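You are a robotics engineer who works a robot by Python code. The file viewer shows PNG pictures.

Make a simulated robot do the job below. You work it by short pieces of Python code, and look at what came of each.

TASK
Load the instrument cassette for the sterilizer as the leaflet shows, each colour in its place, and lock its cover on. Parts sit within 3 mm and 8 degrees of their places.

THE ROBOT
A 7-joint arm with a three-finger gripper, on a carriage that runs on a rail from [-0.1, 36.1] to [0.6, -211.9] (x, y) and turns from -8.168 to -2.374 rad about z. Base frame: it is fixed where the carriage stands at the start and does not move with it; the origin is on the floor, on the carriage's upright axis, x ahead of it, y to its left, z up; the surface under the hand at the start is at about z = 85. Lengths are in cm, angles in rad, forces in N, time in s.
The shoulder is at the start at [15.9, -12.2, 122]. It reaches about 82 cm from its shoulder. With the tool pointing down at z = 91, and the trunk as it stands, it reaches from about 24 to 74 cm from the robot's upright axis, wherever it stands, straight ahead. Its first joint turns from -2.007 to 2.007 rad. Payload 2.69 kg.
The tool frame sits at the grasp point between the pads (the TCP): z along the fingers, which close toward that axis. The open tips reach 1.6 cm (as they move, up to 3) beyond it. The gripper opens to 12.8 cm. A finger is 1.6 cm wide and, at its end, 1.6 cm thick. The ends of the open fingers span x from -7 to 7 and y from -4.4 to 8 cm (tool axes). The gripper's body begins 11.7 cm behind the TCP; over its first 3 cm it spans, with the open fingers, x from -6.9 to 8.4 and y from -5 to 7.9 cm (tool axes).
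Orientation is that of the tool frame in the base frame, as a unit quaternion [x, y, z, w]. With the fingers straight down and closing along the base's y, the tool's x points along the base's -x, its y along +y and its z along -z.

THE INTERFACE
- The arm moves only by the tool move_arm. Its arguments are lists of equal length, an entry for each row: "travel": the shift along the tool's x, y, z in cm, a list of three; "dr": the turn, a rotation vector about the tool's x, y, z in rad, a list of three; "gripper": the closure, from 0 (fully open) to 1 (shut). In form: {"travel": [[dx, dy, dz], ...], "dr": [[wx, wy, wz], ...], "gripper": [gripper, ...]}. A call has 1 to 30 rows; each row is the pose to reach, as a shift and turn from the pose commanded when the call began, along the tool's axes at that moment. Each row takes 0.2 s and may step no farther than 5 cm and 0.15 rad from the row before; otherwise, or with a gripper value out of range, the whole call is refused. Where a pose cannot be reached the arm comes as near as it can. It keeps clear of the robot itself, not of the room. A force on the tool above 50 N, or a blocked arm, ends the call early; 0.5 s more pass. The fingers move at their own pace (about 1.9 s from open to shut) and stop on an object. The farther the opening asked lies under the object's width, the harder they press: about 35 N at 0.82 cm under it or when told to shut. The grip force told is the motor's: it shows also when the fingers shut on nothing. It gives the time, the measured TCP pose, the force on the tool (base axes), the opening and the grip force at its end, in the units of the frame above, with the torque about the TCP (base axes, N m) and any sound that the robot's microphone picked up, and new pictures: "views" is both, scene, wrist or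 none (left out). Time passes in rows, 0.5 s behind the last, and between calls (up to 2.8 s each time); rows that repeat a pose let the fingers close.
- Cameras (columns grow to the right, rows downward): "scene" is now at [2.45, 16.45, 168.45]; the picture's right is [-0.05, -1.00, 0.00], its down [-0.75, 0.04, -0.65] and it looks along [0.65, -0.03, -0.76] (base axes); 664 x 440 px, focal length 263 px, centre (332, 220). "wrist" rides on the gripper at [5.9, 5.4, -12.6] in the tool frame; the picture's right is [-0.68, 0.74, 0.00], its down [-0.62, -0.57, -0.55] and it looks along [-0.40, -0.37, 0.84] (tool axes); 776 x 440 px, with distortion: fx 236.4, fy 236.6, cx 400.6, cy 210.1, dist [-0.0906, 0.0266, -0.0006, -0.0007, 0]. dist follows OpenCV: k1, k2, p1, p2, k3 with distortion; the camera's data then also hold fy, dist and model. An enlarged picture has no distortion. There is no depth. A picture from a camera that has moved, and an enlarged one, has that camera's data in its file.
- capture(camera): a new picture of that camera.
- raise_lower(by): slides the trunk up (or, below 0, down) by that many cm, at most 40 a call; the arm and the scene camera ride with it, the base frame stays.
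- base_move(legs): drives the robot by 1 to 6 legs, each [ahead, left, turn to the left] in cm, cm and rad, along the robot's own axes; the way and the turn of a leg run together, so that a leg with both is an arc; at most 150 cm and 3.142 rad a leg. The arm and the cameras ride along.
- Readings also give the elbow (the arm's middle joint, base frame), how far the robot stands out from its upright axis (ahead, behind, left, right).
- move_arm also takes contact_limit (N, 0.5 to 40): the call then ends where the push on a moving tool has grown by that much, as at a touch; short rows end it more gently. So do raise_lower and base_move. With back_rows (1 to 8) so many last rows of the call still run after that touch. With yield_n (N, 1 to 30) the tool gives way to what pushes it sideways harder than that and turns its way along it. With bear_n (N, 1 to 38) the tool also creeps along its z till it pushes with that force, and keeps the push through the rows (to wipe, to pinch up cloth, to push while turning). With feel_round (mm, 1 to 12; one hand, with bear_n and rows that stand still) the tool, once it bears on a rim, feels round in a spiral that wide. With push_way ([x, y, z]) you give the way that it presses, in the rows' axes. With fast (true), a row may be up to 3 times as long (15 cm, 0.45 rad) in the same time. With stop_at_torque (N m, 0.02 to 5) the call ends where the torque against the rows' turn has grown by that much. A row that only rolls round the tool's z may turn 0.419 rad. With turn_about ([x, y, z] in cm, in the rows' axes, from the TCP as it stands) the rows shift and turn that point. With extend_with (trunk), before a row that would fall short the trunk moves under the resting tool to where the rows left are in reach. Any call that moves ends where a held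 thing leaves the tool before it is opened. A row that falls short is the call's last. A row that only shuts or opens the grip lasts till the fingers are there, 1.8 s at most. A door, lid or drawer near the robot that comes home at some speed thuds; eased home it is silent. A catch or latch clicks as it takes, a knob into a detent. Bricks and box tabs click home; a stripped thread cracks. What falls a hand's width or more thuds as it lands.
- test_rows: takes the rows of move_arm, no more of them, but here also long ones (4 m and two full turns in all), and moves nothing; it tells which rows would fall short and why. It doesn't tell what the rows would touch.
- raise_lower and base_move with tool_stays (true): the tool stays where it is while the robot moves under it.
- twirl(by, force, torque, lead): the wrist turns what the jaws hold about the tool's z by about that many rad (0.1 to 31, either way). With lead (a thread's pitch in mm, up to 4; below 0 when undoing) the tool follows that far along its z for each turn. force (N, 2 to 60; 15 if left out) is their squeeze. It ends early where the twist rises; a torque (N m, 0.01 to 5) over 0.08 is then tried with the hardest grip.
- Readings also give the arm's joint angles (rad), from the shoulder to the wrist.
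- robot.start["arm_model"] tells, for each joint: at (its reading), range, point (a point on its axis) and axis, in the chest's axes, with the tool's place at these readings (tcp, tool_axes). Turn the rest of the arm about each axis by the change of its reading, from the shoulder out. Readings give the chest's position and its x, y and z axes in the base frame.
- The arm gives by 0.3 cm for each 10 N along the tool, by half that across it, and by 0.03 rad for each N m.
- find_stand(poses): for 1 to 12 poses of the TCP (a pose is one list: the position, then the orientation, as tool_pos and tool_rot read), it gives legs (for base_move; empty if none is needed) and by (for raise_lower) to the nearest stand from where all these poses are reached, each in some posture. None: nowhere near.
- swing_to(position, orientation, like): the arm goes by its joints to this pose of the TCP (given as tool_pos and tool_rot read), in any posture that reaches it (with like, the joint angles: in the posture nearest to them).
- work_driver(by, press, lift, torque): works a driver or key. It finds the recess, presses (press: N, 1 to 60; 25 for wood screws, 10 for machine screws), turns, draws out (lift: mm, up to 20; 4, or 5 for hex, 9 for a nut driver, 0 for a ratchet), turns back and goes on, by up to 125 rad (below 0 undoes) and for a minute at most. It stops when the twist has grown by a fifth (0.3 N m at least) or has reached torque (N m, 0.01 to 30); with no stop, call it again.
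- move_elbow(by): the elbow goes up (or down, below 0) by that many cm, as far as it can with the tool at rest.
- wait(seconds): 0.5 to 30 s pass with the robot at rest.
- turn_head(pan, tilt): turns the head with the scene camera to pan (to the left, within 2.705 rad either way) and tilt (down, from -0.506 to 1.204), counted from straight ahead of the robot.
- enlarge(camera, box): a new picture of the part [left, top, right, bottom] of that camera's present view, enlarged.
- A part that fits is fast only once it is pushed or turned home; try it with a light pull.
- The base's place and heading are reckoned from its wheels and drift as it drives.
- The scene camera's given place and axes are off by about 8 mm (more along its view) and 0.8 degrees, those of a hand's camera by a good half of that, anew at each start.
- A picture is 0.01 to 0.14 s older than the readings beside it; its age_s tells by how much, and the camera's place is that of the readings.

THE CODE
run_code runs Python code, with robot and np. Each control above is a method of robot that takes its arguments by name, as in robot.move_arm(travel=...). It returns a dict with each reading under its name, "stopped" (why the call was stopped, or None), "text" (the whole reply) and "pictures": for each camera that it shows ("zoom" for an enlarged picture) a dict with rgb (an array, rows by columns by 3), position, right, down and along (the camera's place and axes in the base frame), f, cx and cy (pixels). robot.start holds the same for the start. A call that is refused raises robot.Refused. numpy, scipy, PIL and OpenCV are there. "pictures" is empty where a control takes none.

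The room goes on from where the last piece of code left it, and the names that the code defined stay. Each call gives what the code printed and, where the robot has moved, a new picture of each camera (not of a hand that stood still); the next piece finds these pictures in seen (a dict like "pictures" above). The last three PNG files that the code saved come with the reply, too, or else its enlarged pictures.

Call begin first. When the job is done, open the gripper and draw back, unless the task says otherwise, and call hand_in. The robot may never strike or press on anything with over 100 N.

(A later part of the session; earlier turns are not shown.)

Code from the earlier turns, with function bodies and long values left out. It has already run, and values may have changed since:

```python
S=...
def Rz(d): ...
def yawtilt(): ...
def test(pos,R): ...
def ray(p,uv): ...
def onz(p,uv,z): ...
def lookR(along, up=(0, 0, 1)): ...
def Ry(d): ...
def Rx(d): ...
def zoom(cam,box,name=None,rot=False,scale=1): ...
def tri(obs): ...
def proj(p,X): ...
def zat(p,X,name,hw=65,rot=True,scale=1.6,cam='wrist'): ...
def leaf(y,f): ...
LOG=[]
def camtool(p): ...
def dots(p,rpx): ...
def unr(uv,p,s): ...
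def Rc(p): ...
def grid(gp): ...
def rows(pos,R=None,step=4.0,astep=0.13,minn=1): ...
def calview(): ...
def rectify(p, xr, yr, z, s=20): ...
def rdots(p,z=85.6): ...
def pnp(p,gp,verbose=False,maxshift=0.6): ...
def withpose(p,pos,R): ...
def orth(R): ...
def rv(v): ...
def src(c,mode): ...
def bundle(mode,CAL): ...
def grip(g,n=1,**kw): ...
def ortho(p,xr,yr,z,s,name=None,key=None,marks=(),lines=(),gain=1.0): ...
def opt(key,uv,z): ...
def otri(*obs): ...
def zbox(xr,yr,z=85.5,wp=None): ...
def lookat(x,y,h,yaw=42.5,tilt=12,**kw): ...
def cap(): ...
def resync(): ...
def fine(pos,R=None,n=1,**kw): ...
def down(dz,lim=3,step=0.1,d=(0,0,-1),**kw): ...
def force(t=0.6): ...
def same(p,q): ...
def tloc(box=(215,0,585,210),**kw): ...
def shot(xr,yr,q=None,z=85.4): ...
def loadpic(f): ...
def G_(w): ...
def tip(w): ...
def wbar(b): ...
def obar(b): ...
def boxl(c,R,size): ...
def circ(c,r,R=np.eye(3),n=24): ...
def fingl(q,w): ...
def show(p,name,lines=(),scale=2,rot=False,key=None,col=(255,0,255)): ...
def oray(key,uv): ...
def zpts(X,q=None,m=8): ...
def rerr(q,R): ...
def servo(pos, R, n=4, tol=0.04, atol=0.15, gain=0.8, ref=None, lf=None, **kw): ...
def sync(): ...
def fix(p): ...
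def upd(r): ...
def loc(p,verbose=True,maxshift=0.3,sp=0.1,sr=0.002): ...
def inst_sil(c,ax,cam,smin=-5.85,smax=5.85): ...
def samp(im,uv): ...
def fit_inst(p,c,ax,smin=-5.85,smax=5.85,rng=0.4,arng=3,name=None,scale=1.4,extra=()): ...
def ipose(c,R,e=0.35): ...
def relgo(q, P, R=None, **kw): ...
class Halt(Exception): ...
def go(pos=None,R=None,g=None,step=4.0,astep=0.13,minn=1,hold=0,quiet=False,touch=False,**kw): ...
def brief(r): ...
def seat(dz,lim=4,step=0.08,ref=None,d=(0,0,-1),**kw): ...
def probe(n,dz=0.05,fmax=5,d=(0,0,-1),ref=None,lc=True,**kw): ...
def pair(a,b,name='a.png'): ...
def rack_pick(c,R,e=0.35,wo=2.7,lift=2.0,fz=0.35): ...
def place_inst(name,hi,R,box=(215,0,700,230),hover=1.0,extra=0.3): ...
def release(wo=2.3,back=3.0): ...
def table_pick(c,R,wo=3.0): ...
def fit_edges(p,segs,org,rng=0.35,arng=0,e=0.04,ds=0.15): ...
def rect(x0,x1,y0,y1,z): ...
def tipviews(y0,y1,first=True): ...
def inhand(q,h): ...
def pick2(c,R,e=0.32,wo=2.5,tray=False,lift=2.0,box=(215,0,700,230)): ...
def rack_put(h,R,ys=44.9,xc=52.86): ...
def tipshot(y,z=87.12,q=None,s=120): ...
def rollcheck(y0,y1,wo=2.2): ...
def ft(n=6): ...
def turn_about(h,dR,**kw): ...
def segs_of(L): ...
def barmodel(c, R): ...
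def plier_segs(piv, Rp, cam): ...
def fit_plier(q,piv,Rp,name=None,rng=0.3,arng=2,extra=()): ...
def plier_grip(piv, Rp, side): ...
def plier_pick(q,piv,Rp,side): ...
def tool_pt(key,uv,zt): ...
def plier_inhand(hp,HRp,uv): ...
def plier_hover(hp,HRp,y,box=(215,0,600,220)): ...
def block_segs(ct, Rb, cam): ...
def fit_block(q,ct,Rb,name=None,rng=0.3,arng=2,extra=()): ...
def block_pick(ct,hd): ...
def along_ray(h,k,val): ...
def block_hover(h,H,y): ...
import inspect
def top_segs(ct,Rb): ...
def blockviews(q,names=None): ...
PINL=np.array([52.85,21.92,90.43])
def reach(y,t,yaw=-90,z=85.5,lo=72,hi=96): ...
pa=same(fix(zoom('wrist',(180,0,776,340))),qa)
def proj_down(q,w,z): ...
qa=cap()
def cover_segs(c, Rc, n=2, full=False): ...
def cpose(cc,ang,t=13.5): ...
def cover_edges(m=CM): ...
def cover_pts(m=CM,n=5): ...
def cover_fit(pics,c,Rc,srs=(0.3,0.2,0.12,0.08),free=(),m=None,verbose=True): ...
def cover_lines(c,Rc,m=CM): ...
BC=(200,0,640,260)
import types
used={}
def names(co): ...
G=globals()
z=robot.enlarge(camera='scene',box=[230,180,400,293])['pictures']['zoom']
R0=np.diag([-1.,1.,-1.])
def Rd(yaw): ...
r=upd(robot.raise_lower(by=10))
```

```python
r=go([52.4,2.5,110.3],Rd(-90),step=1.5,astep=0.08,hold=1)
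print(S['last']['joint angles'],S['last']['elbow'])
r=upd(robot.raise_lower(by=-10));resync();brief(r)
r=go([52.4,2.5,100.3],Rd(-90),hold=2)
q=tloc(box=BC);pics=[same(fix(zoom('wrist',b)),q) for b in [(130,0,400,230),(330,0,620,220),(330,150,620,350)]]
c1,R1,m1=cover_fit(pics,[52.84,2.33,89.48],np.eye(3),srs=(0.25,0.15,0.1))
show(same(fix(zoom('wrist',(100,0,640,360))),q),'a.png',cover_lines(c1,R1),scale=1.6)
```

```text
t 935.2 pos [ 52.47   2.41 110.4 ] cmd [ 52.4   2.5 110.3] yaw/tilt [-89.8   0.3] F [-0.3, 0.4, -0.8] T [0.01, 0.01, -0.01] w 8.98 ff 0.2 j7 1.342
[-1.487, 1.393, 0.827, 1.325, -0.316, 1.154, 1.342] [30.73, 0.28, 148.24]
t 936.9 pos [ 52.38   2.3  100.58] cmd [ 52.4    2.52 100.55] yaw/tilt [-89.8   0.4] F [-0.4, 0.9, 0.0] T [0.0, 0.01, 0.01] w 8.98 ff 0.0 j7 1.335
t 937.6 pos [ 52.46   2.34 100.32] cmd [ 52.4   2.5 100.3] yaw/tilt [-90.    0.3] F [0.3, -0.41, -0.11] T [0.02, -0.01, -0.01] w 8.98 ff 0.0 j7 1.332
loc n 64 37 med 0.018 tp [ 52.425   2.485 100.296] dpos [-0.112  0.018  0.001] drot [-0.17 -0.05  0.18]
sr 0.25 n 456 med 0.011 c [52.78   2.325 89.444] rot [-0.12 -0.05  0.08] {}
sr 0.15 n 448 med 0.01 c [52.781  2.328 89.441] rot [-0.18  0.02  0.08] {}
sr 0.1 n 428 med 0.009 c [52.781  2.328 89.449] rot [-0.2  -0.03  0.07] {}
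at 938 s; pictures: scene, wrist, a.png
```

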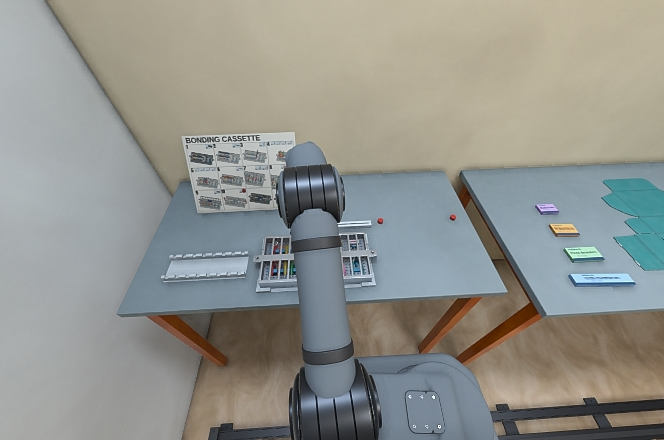

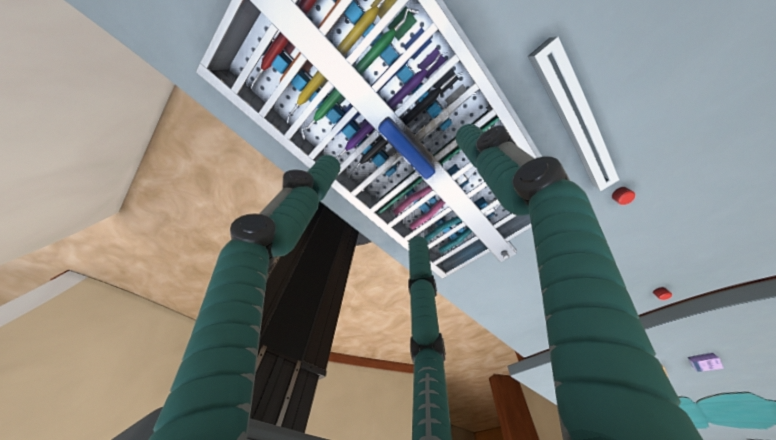

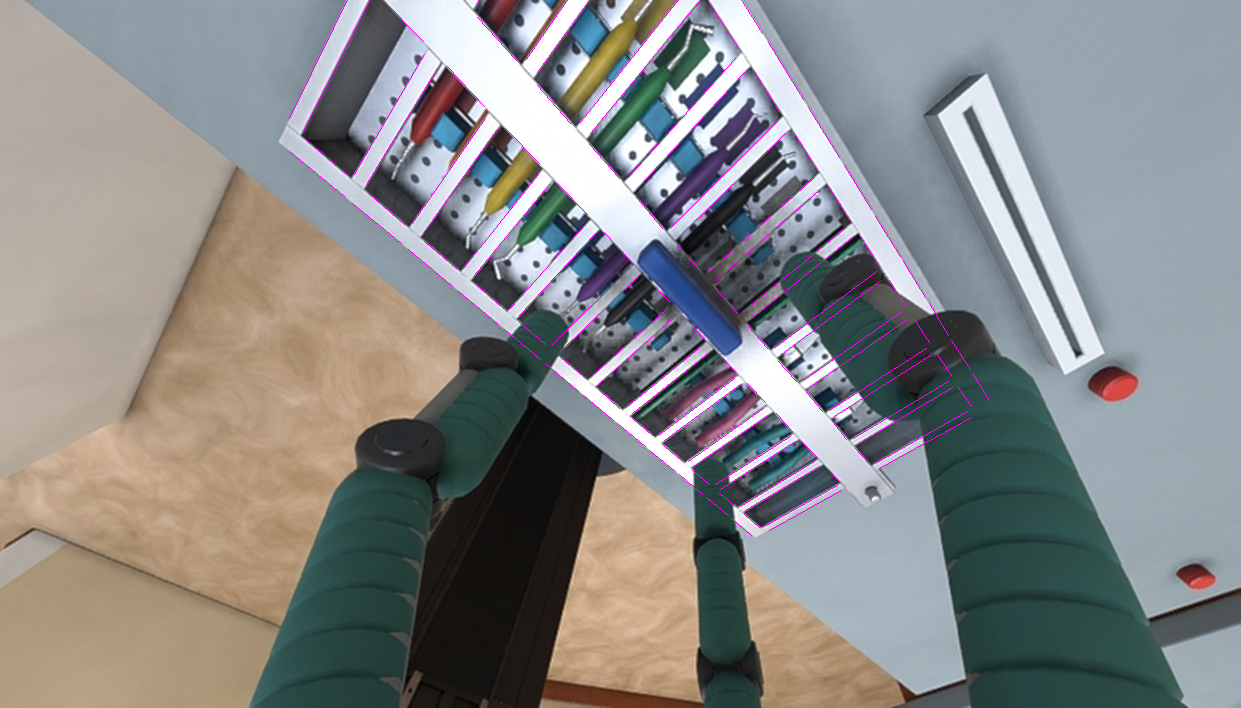

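```python
def tgo(pos,R,**kw):
    t,w_=rows(pos,R,step=4,astep=0.13);o=robot.test_rows(travel=t,dr=w_,gripper=[S['g']]*len(t))
    if 'every row' not in o['text']: raise Halt(o['text'])
    assert R[2,2]<-0.7
    return go(pos,R,**kw)
r=tgo([60,-10,103],Rd(-90),quiet=True)
r=tgo([69.8,-23.4,100],Rd(-90),quiet=True);print(S['last']['joint angles'])
r=tgo([69.8,-23.4,93],Rd(-90),g=G_(6),step=2,quiet=True,hold=2)
qa=cap();cA=np.array([69.8,-23.4,86.5])
pa=zpts([cA+[a,b,z] for a in(-2,2) for b in(-2,2) for z in(0,-1.6)],qa,m=5);show(pa,'a.png',scale=1.3,key='h');print(pa['position'])
z=robot.enlarge(camera='scene',box=[190,165,270,218])['pictures']['zoom'];show(z,'b.png',scale=2)
```

```text
[-0.431, 0.675, 1.168, 0.649, -0.469, 1.58, 0.85]
[ 74.978 -17.359 105.022]
at 943 s; pictures: scene, wrist, a.png, b.png
```

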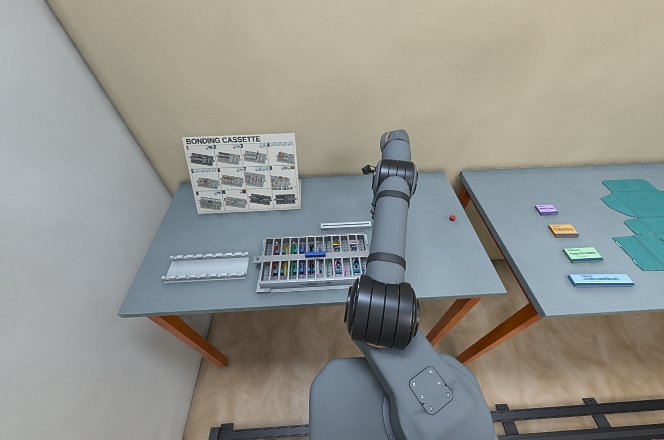

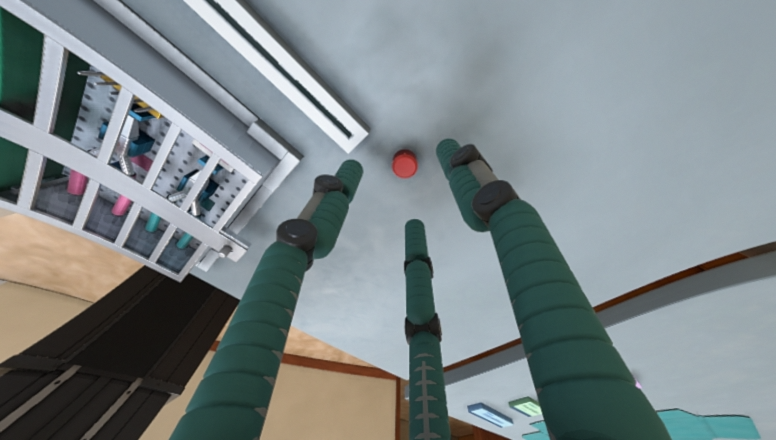

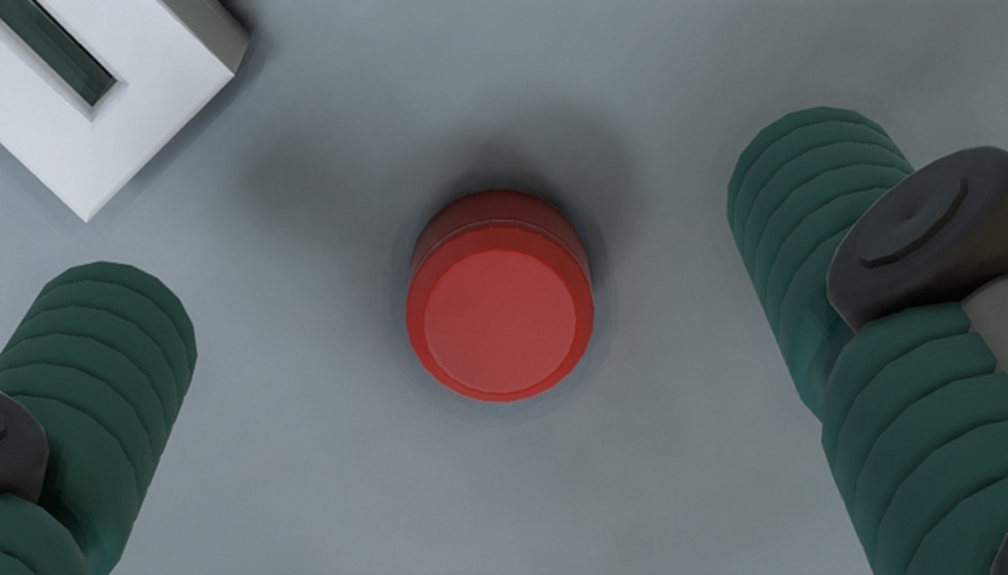

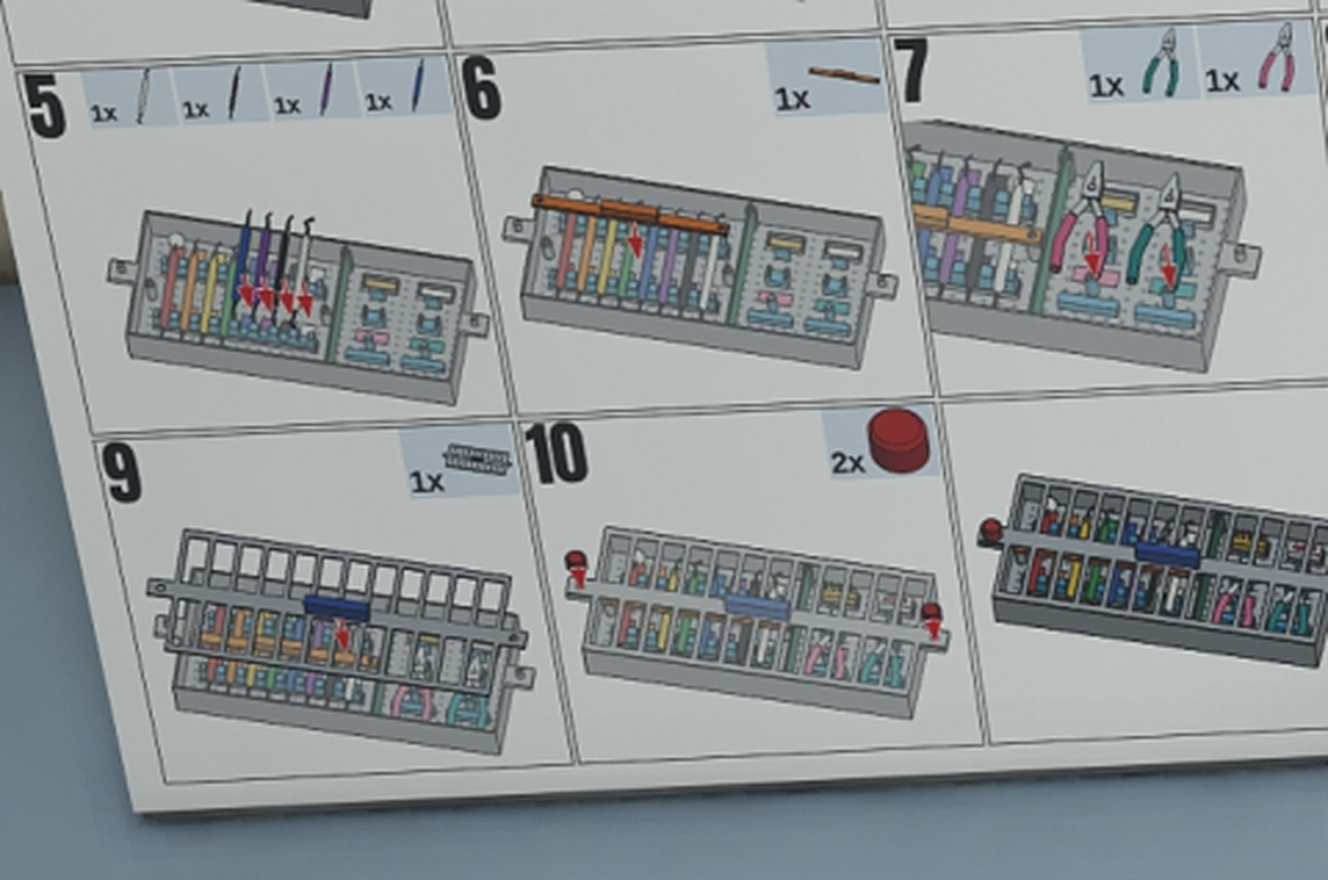

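```python
def cap_segs(ct,cam,Rk=np.eye(3),rt=0.875,rb=1.09,h=1.5,ch=0.2):
    out=[];d=Rk.T@(cam-np.array(ct));a0=np.arctan2(d[1],d[0])
    def arc(r,z,a1,a2,n):
        A=np.linspace(a1,a2,n+1);Pp=[np.array(ct)+Rk@[r*np.cos(a),r*np.sin(a),z] for a in A];return list(zip(Pp[:-1],Pp[1:]))
    return arc(rt,0,0,2*np.pi,24)+arc(rb,-h,a0-1.3,a0+1.3,10)+arc(rb,-ch,a0+1.7,a0+2*np.pi-1.7,12)
def fit_cap(q,ct,name=None,rng=0.4,extra=(),Rk=np.eye(3)):
    ct=np.array(ct,float);p=zpts([ct+[a,b,z] for a in(-2,2) for b in(-2,2) for z in(0,-1.6)],q,m=5)
    v,Ls=fit_edges(p,cap_segs(ct,p['position'],Rk),ct,rng=rng,arng=0,ds=0.08,e=0.03)
    if name: show(p,name,Ls+list(extra),scale=1.3,key='h')
    return ct+[v[0],v[1],0]
cA=fit_cap(qa,[69.8,-23.4,86.55],'b.png',rng=0.6);print(cA)
DC=1.1
PC=lambda c:np.array(c)+[0,0,tip(2.2)-DC]
r=go(g=G_(3.6),quiet=True,hold=1)
r=relgo(qa,PC(cA)+[0,0,1.6],Rd(-90),step=1,hold=2)
qa=cap();cA=fit_cap(qa,cA,'a.png',rng=0.3,extra=proj_down(qa,3.6,1.6));print(cA,qa['tp'])
```

```text
edge fit [0.   0.08 0.  ] score 1.75 n 114
[ 69.801 -23.316  86.55 ]
t 945.4 pos [ 69.85 -23.57  89.93] cmd [ 69.68 -23.62  89.99] yaw/tilt [-89.8   0. ] F [0.21, -0.1, -0.27] T [-0.01, 0.0, 0.0] w 3.58 ff 0.1 j7 0.923
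edge fit [ 0.15 -0.09  0.  ] score 1.71 n 114
[ 69.952 -23.403  86.55 ] [ 70.018 -23.539  90.085]
at 945 s; pictures: scene, wrist, b.png, a.png
```

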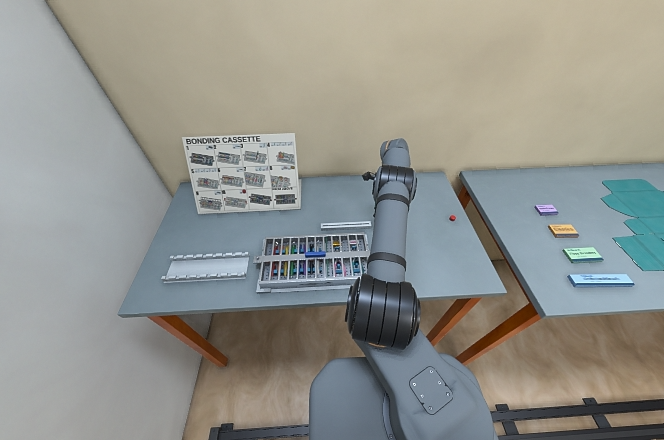

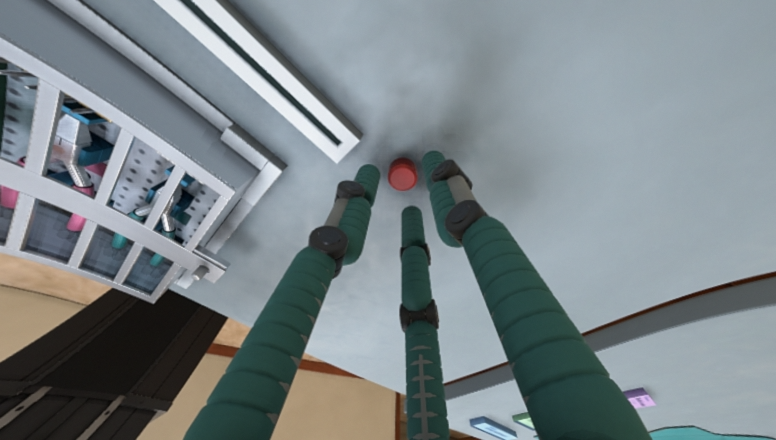

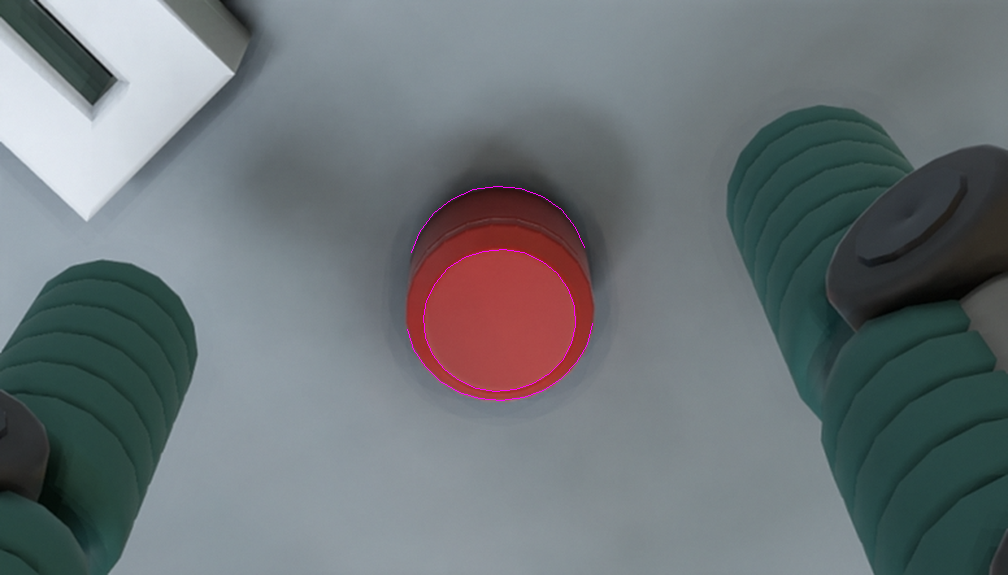

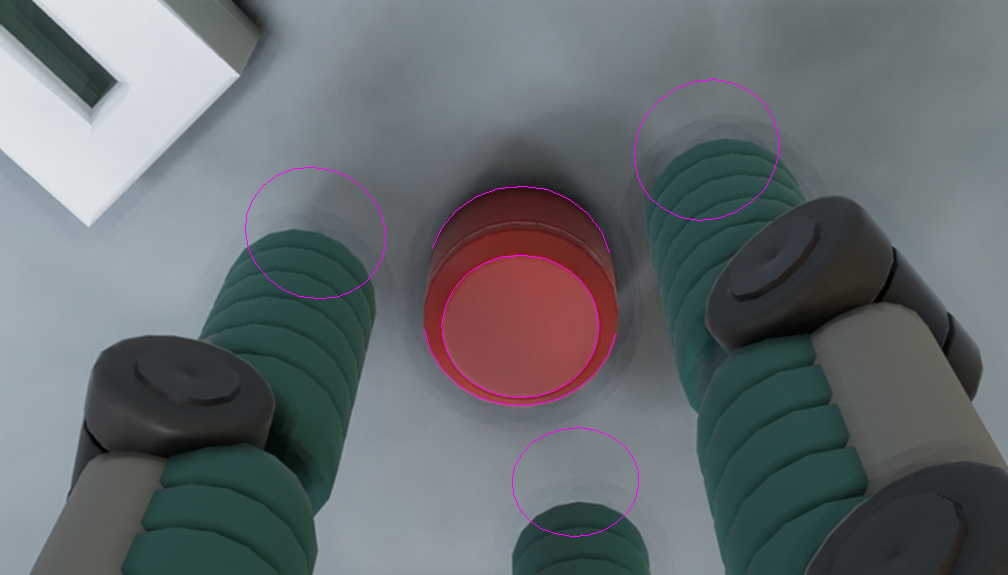

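```python
def cap_grip(q,c):
    r=relgo(q,PC(c),Rd(-90),step=0.3,contact_limit=3,quiet=True)
    r=grip(G_(1.65),3);brief(r);q0=cap();c=fit_cap(q0,c,rng=0.25);h=q0['tR'].T@(c-q0['tp']);print(h)
    r=go(S['cp']+[0,0,1.5],step=0.3,contact_limit=6,hold=1)
    q1=cap();c=fit_cap(q1,q1['tp']+q1['tR']@h,'a.png',rng=0.15);h=q1['tR'].T@(c-q1['tp']);print(h,force());return h
hp=cap_grip(qa,cA)
```

```text
t 948.2 pos [ 69.66 -23.6   88.16] cmd [ 69.61 -23.48  88.21] yaw/tilt [-89.8   0.5] F [0.0, 0.02, 0.11] T [0.02, -0.02, 0.01] w 2.1 ff 16.5 j7 0.935
edge fit [-0.21 -0.16  0.  ] score 1.5 n 114
[-0.014 -0.008  1.619]
t 949.7 pos [ 69.57 -23.58  89.55] cmd [ 69.61 -23.48  89.71] yaw/tilt [-89.8   0.5] F [-1.0, -0.3, 0.1] T [0.0, -0.01, 0.0] w 2.1 ff 15.8 j7 0.925
edge fit [ 0. -0.  0.] score 1.62 n 114
[-0.014 -0.007  1.619] [-0.08  0.09 -0.19]
at 950 s; pictures: scene, wrist, a.png
```

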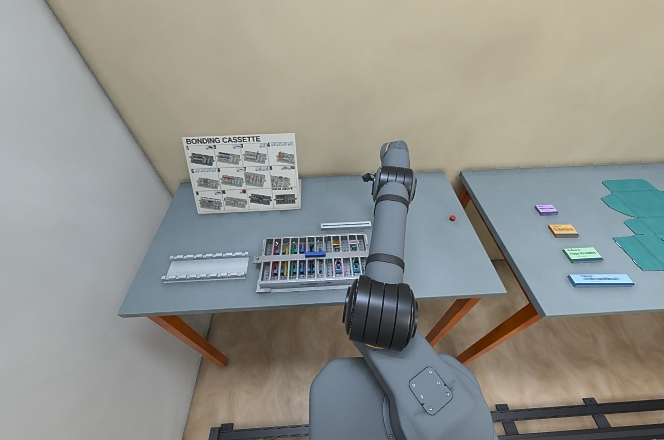

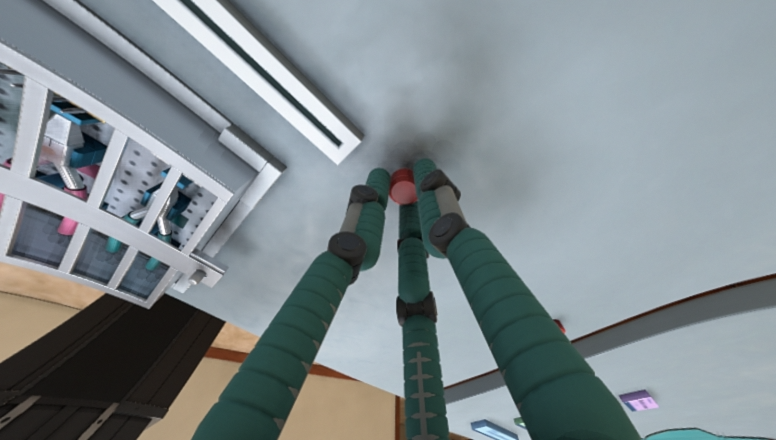

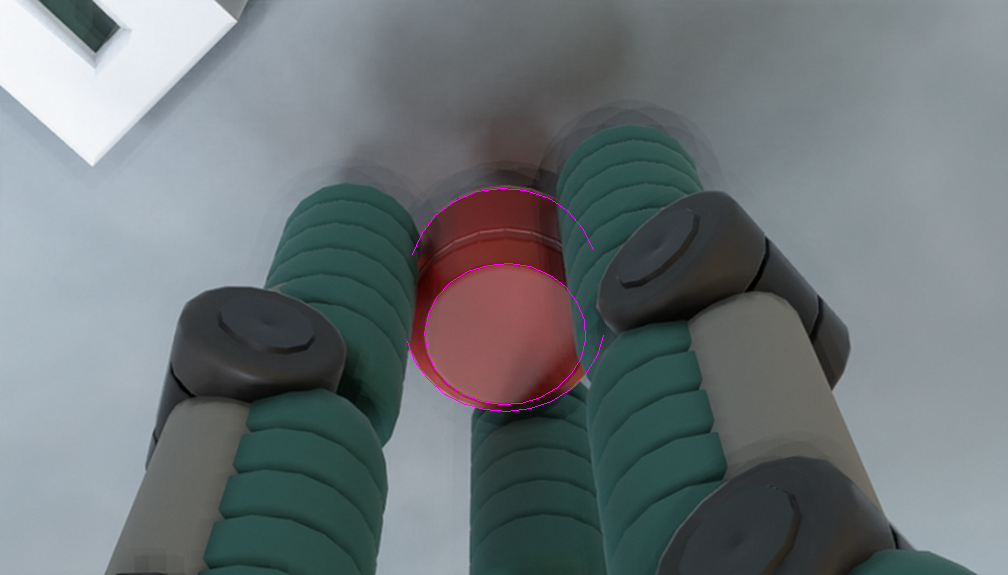

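```python
def pin_lines(Pn): 
    return [[np.array([Pn[0]+r_*np.cos(a),Pn[1]+r_*np.sin(a),z_]) for a in np.linspace(0,2*np.pi,25)] for r_,z_ in((0.23,Pn[2]),(0.38,Pn[2]-0.2),(0.38,89.43))]
def cap_hover(Pn,h,box,dz=3.2):
    R=Rd(-90);Pt=np.array([Pn[0],Pn[1],Pn[2]+1.5])-R@h
    r=go([S['cp'][0],S['cp'][1],99],quiet=True,step=2)
    r=tgo([Pt[0],Pt[1],99],R,step=3,quiet=True)
    r=go(Pt+[0,0,dz],R,step=1,hold=1,quiet=True)
    q=servo(Pt+[0,0,dz],R,ref=h,n=2,tol=0.07,atol=0.4,box=box)
    p=zpts([Pn+[a,b,z] for a in(-2,2) for b in(-2,2) for z in(-1,3)],q,m=5);show(p,'a.png',pin_lines(Pn),scale=1.3,key='h')
    return q,Pt
BL=(150,130,620,400)
q,Pt=cap_hover(PINL,hp,BL)
```

```text
servo 0 err [-0.076 -0.17  -0.058] rot [-0.09  0.25  0.15] nd 21
  servo 1 err [ 0.029  0.042 -0.004] rot [-0.15 -0.31  0.14] nd 18
at 957 s; pictures: scene, wrist, a.png
```

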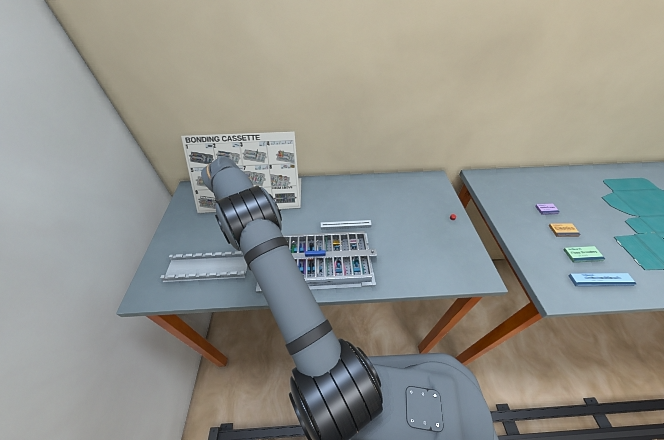

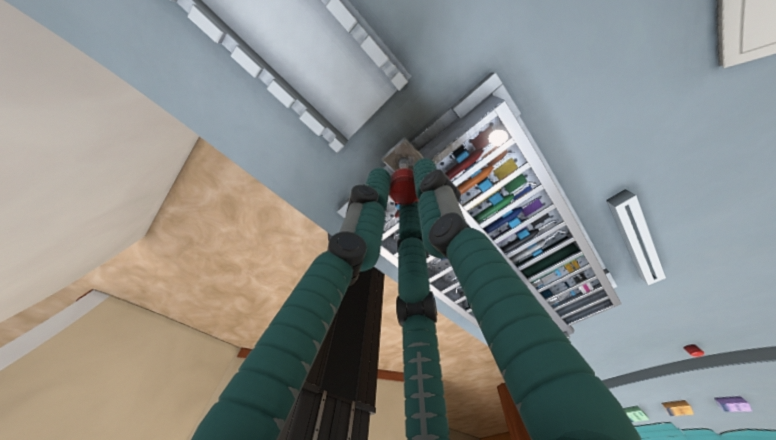

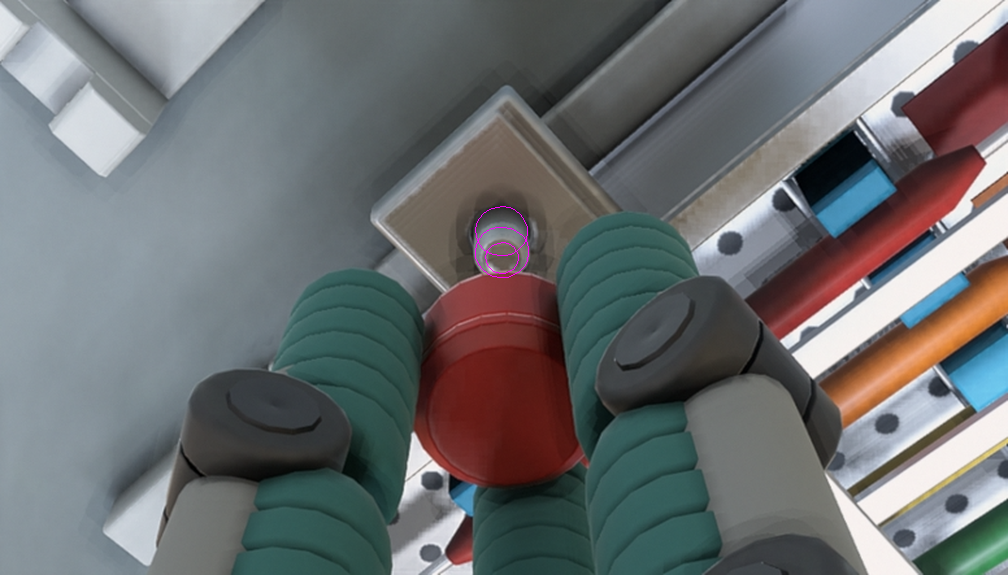

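```python
r=go(S['cp']-[0,0,2.9],step=0.3,contact_limit=2.5,quiet=True)
q=servo(Pt+[0,0,0.3],Rd(-90),ref=hp,n=4,tol=0.04,atol=0.5,box=BL)
q=seat(1.4,3,ref=hp,box=BL)
c=fit_cap(q,q['tp']+q['tR']@hp,'a.png',rng=0.12);print(c)
```

```text
servo 0 err [ 0.02   0.146 -0.047] rot [-0.07 -0.26  0.09] nd 25
  servo 1 err [ 0.1   -0.09   0.024] rot [-0.03  0.28  0.11] nd 21
  servo 2 err [-0.113  0.113 -0.024] rot [-0.07 -0.26  0.15] nd 18
  servo 3 err [ 0.067 -0.026  0.003] rot [ 0.    0.31 -0.42] nd 26
  servo 4 err [-0.007  0.021  0.06 ] rot [-0.05 -0.23  0.11] nd 17
ref at [52.762 21.838 90.861] F [0.21 0.68 2.27] T [0.0, 0.02, -0.01] nd 28
edge fit [0.01 0.01 0.  ] score 1.5 n 114
[52.77  21.844 90.861]
at 967 s; pictures: scene, wrist, a.png
```

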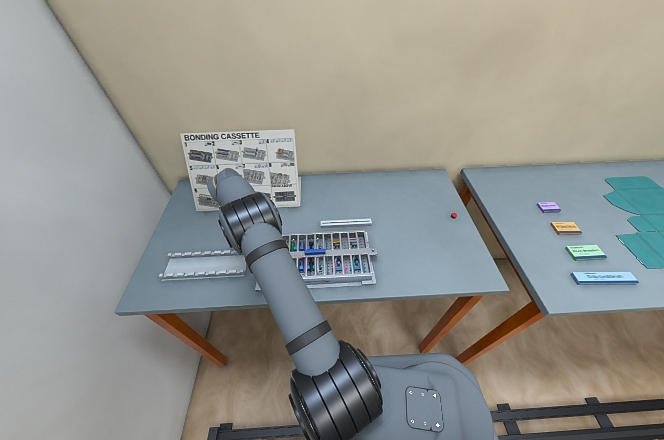

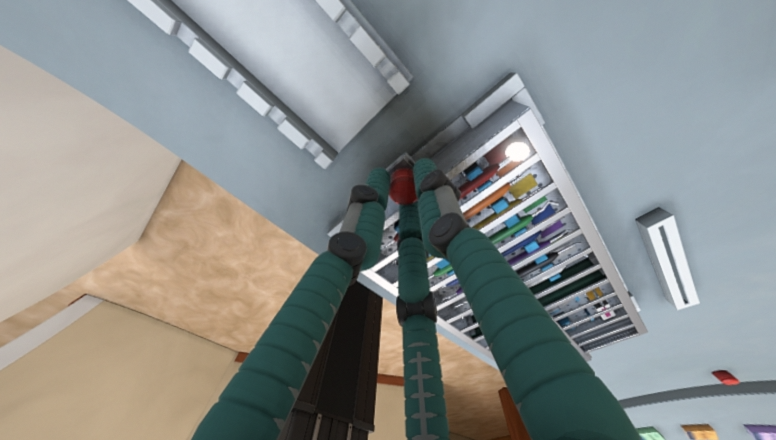

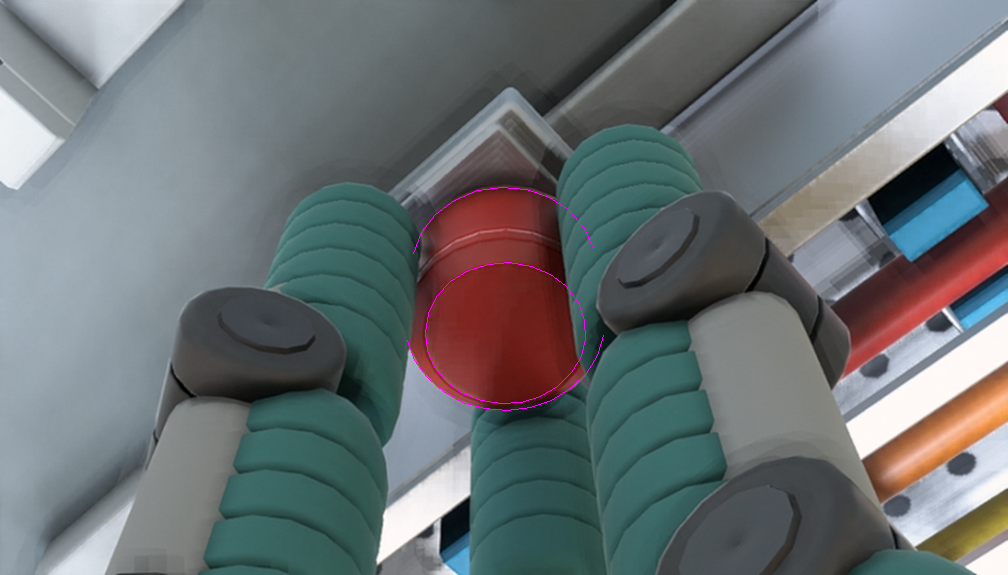

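```python
q=probe(10,0.05,12,ref=hp,box=BL)
c=fit_cap(q,q['tp']+q['tR']@hp,'a.png',rng=0.12);print(c)
```

```text
cmd [52.85 21.95 92.48] at [52.76 21.84 90.85] F [-0.35  0.48  4.08] T [0.02, 0.06, -0.02]
cmd [52.85 21.95 92.43] at [52.77 21.84 90.86] F [-1.33 -0.44  4.76] T [-0.03, 0.11, -0.03]
cmd [52.85 21.95 92.38] at [52.78 21.84 90.85] F [-1.51 -0.23  4.22] T [-0.04, 0.1, 0.02]
cmd [52.85 21.95 92.33] at [52.78 21.85 90.85] F [-0.13 -1.14  6.75] T [-0.05, 0.09, 0.01]
cmd [52.85 21.95 92.28] at [52.79 21.85 90.86] F [0.11 0.51 6.35] T [-0.01, 0.02, -0.03]
cmd [52.85 21.95 92.23] at [52.79 21.85 90.87] F [-0.3   0.39  6.39] T [-0.02, 0.09, -0.01]
cmd [52.85 21.95 92.18] at [52.78 21.84 90.85] F [-0.26  0.8   8.93] T [-0.05, 0.1, -0.02]
t 974.3 pos [52.69 21.84 92.38] cmd [52.85 21.95 92.13] yaw/tilt [-90.    0.5] F [-0.52, 1.19, 10.4] T [-0.04, 0.07, 0.01] w 2.1 ff 16.2 j7 1.728
   > heard: snap
cmd [52.85 21.95 92.13] at [52.78 21.89 90.84] F [-0.52  1.19 10.4 ] T [-0.04, 0.07, 0.01]
cmd [52.85 21.95 92.08] at [52.77 21.89 90.84] F [-0.69  1.14 10.11] T [-0.03, 0.03, 0.02]
cmd [52.85 21.95 92.03] at [52.76 21.89 90.83] F [-0.41  0.64 10.33] T [-0.02, 0.11, 0.03]
edge fit [0.01 0.01 0.  ] score 1.46 n 114
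[52.77  21.894 90.834]
at 976 s; pictures: scene, wrist, a.png
```

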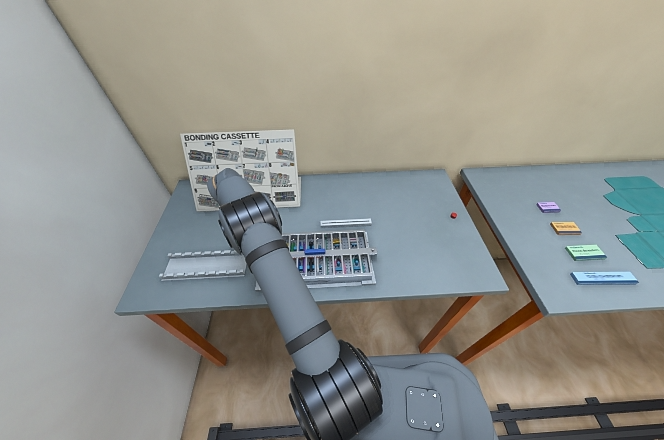

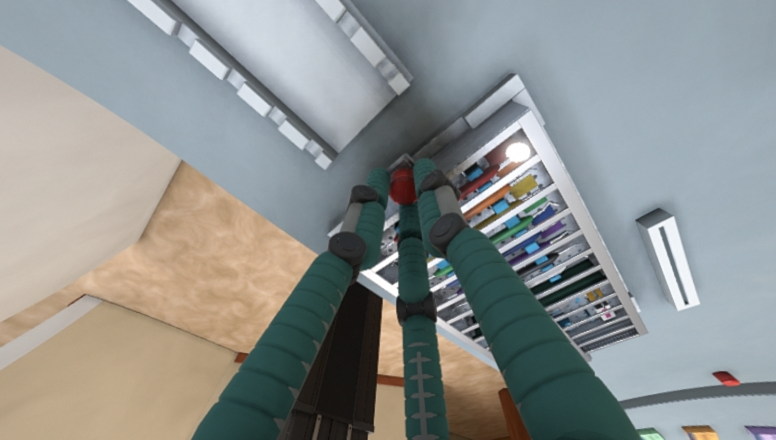

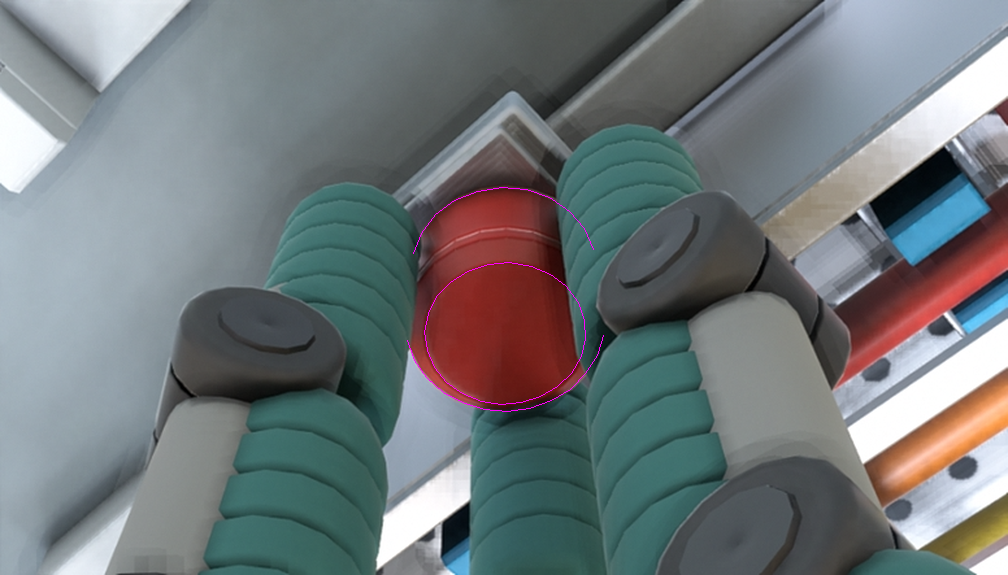

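```python
r=go(S['cp']+[0,0,0.45],step=0.1,quiet=True,hold=2);print(r['mean force'])
q=probe(7,0.05,3,d=(0,0,1),ref=hp,box=BL)
print(type(LOG),len(LOG),str(LOG[5])[:300])
```

```text
[0.35, 1.23, 2.38]
cmd [52.85 21.95 92.53] at [52.79 21.89 90.84] F [0.63 0.96 2.67] T [-0.03, 0.08, -0.01]
cmd [52.85 21.95 92.58] at [52.79 21.9  90.85] F [0.96 1.36 2.61] T [-0.04, 0.05, 0.03]
cmd [52.85 21.95 92.63] at [52.77 21.89 90.83] F [0.35 0.56 0.32] T [-0.02, 0.03, 0.02]
cmd [52.85 21.95 92.68] at [52.77 21.89 90.85] F [0.37 0.72 0.37] T [-0.09, 0.02, 0.01]
cmd [52.85 21.95 92.73] at [52.77 21.88 90.82] F [ 0.22  0.3  -2.35] T [-0.12, 0.06, 0.02]
cmd [52.85 21.95 92.78] at [52.77 21.89 90.83] F [-0.02  0.09 -2.73] T [-0.14, 0.03, 0.03]
cmd [52.85 21.95 92.83] at [52.81 21.89 90.86] F [ 0.16 -0.48 -4.98] T [-0.08, 0.07, 0.04]
Traceback (most recent call last):
  File "code146", line 3, in <module>
    print(type(LOG),len(LOG),str(LOG[5])[:300])
                                 ~~~^^^
IndexError: list index out of range
at 984 s; pictures: scene, wrist, 1684_zoom.png, 1686_zoom.png, 1688_zoom.png
```

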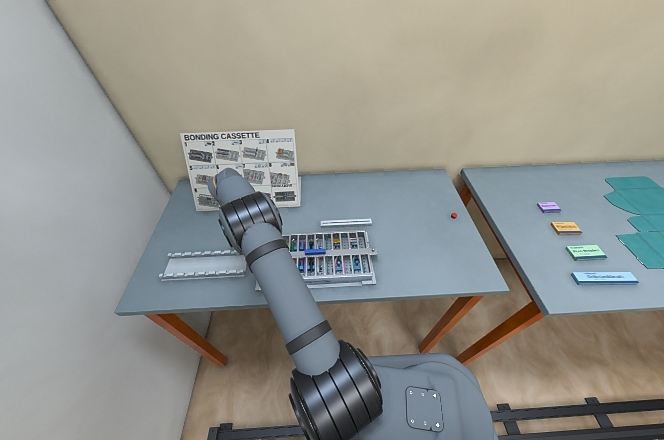

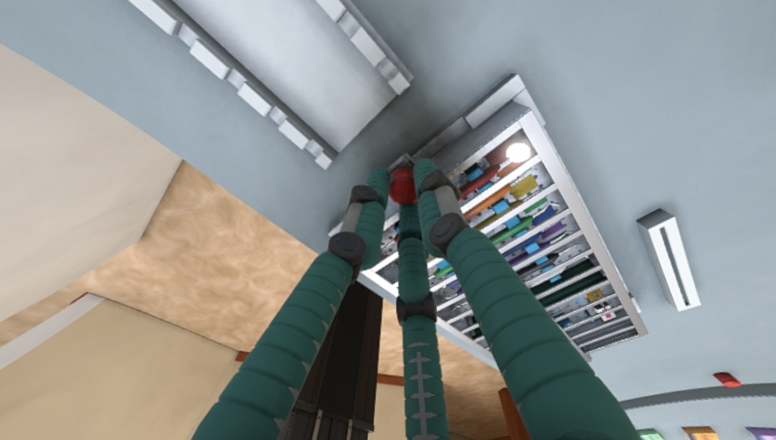

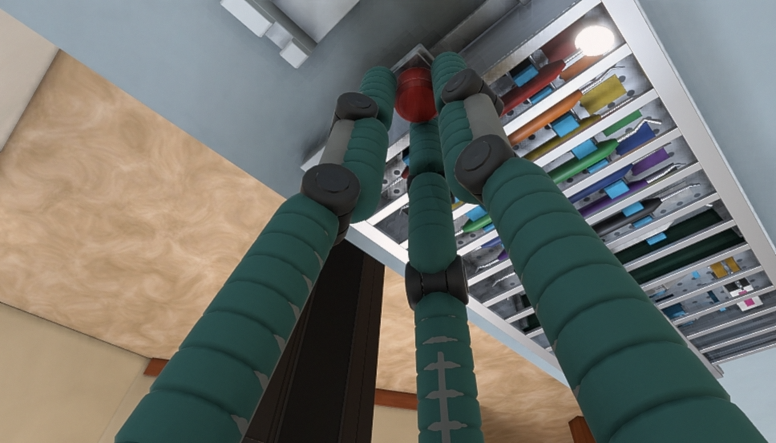

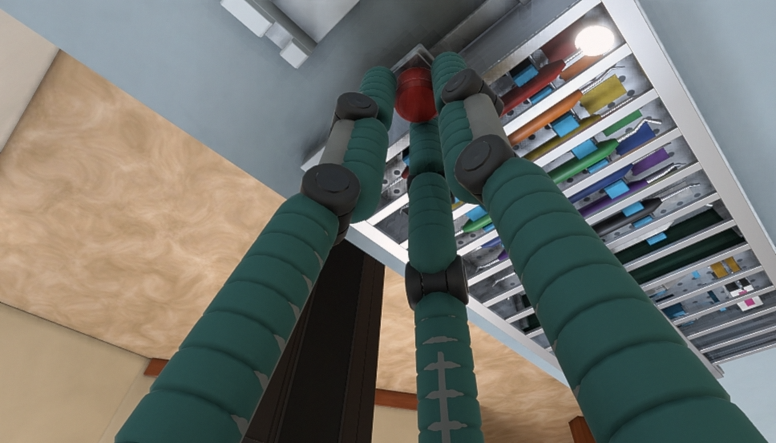

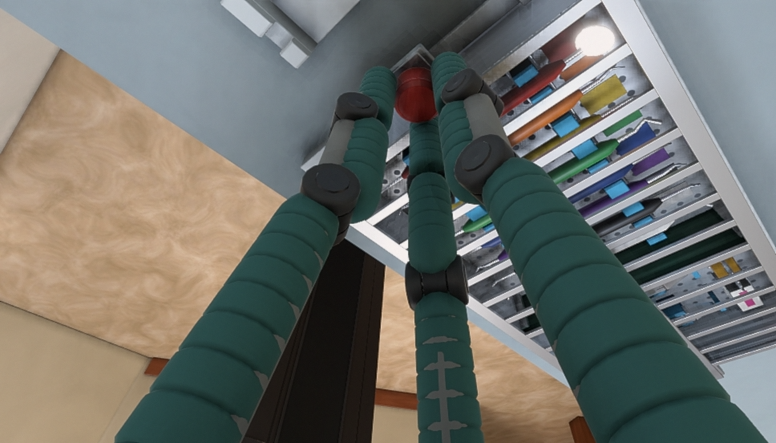

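```python
r=go(S['cp']-[0,0,0.22],quiet=True,hold=2);print(r['mean force'])
r=grip(G_(3.4),2);brief(r)
r=go(S['cp']+[0,0,2.5],step=0.3,contact_limit=3,quiet=True)
r=go(S['cp']+[0,0,3],g=G_(7),step=1,quiet=True,hold=2)
q=tloc(box=BL);c=fit_cap(q,[52.85,21.92,90.93],'a.png',rng=0.2);print(c)
import linecache,re
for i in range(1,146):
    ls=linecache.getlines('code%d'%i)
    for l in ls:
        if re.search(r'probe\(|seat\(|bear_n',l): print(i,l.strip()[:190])
```

```text
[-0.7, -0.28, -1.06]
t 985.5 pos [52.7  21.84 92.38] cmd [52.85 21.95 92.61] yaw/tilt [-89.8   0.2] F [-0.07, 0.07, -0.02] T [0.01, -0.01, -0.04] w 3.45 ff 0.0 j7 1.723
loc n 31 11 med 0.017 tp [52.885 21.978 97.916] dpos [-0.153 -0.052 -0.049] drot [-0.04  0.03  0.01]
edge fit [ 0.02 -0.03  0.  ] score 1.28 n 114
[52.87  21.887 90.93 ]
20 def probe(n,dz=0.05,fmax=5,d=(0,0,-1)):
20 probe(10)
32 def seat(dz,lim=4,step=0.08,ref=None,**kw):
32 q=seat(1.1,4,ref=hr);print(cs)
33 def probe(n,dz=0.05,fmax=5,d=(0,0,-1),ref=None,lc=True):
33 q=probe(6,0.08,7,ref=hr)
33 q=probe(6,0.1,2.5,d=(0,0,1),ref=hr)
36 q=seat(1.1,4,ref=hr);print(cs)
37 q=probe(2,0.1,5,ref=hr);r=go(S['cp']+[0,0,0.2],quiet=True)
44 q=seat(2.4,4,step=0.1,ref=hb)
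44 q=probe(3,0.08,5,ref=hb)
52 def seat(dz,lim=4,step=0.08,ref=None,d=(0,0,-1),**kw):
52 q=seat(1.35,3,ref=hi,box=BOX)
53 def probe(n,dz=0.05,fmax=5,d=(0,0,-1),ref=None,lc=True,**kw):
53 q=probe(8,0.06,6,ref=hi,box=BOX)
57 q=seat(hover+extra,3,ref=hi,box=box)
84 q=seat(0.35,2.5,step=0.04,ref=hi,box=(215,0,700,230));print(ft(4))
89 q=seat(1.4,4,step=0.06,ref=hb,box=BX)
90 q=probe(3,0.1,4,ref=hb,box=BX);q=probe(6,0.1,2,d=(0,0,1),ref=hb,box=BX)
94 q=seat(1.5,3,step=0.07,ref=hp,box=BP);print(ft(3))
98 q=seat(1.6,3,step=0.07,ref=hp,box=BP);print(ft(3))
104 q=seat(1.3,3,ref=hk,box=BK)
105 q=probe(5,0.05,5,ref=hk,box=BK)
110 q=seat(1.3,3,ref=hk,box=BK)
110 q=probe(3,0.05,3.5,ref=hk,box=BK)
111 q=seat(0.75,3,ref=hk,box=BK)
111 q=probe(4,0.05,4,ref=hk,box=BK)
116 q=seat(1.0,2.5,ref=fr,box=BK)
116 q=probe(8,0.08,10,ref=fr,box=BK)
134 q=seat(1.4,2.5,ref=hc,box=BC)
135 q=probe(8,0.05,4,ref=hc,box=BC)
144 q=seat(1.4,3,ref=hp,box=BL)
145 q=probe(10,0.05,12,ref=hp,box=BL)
at 989 s; pictures: scene, wrist, a.png
```

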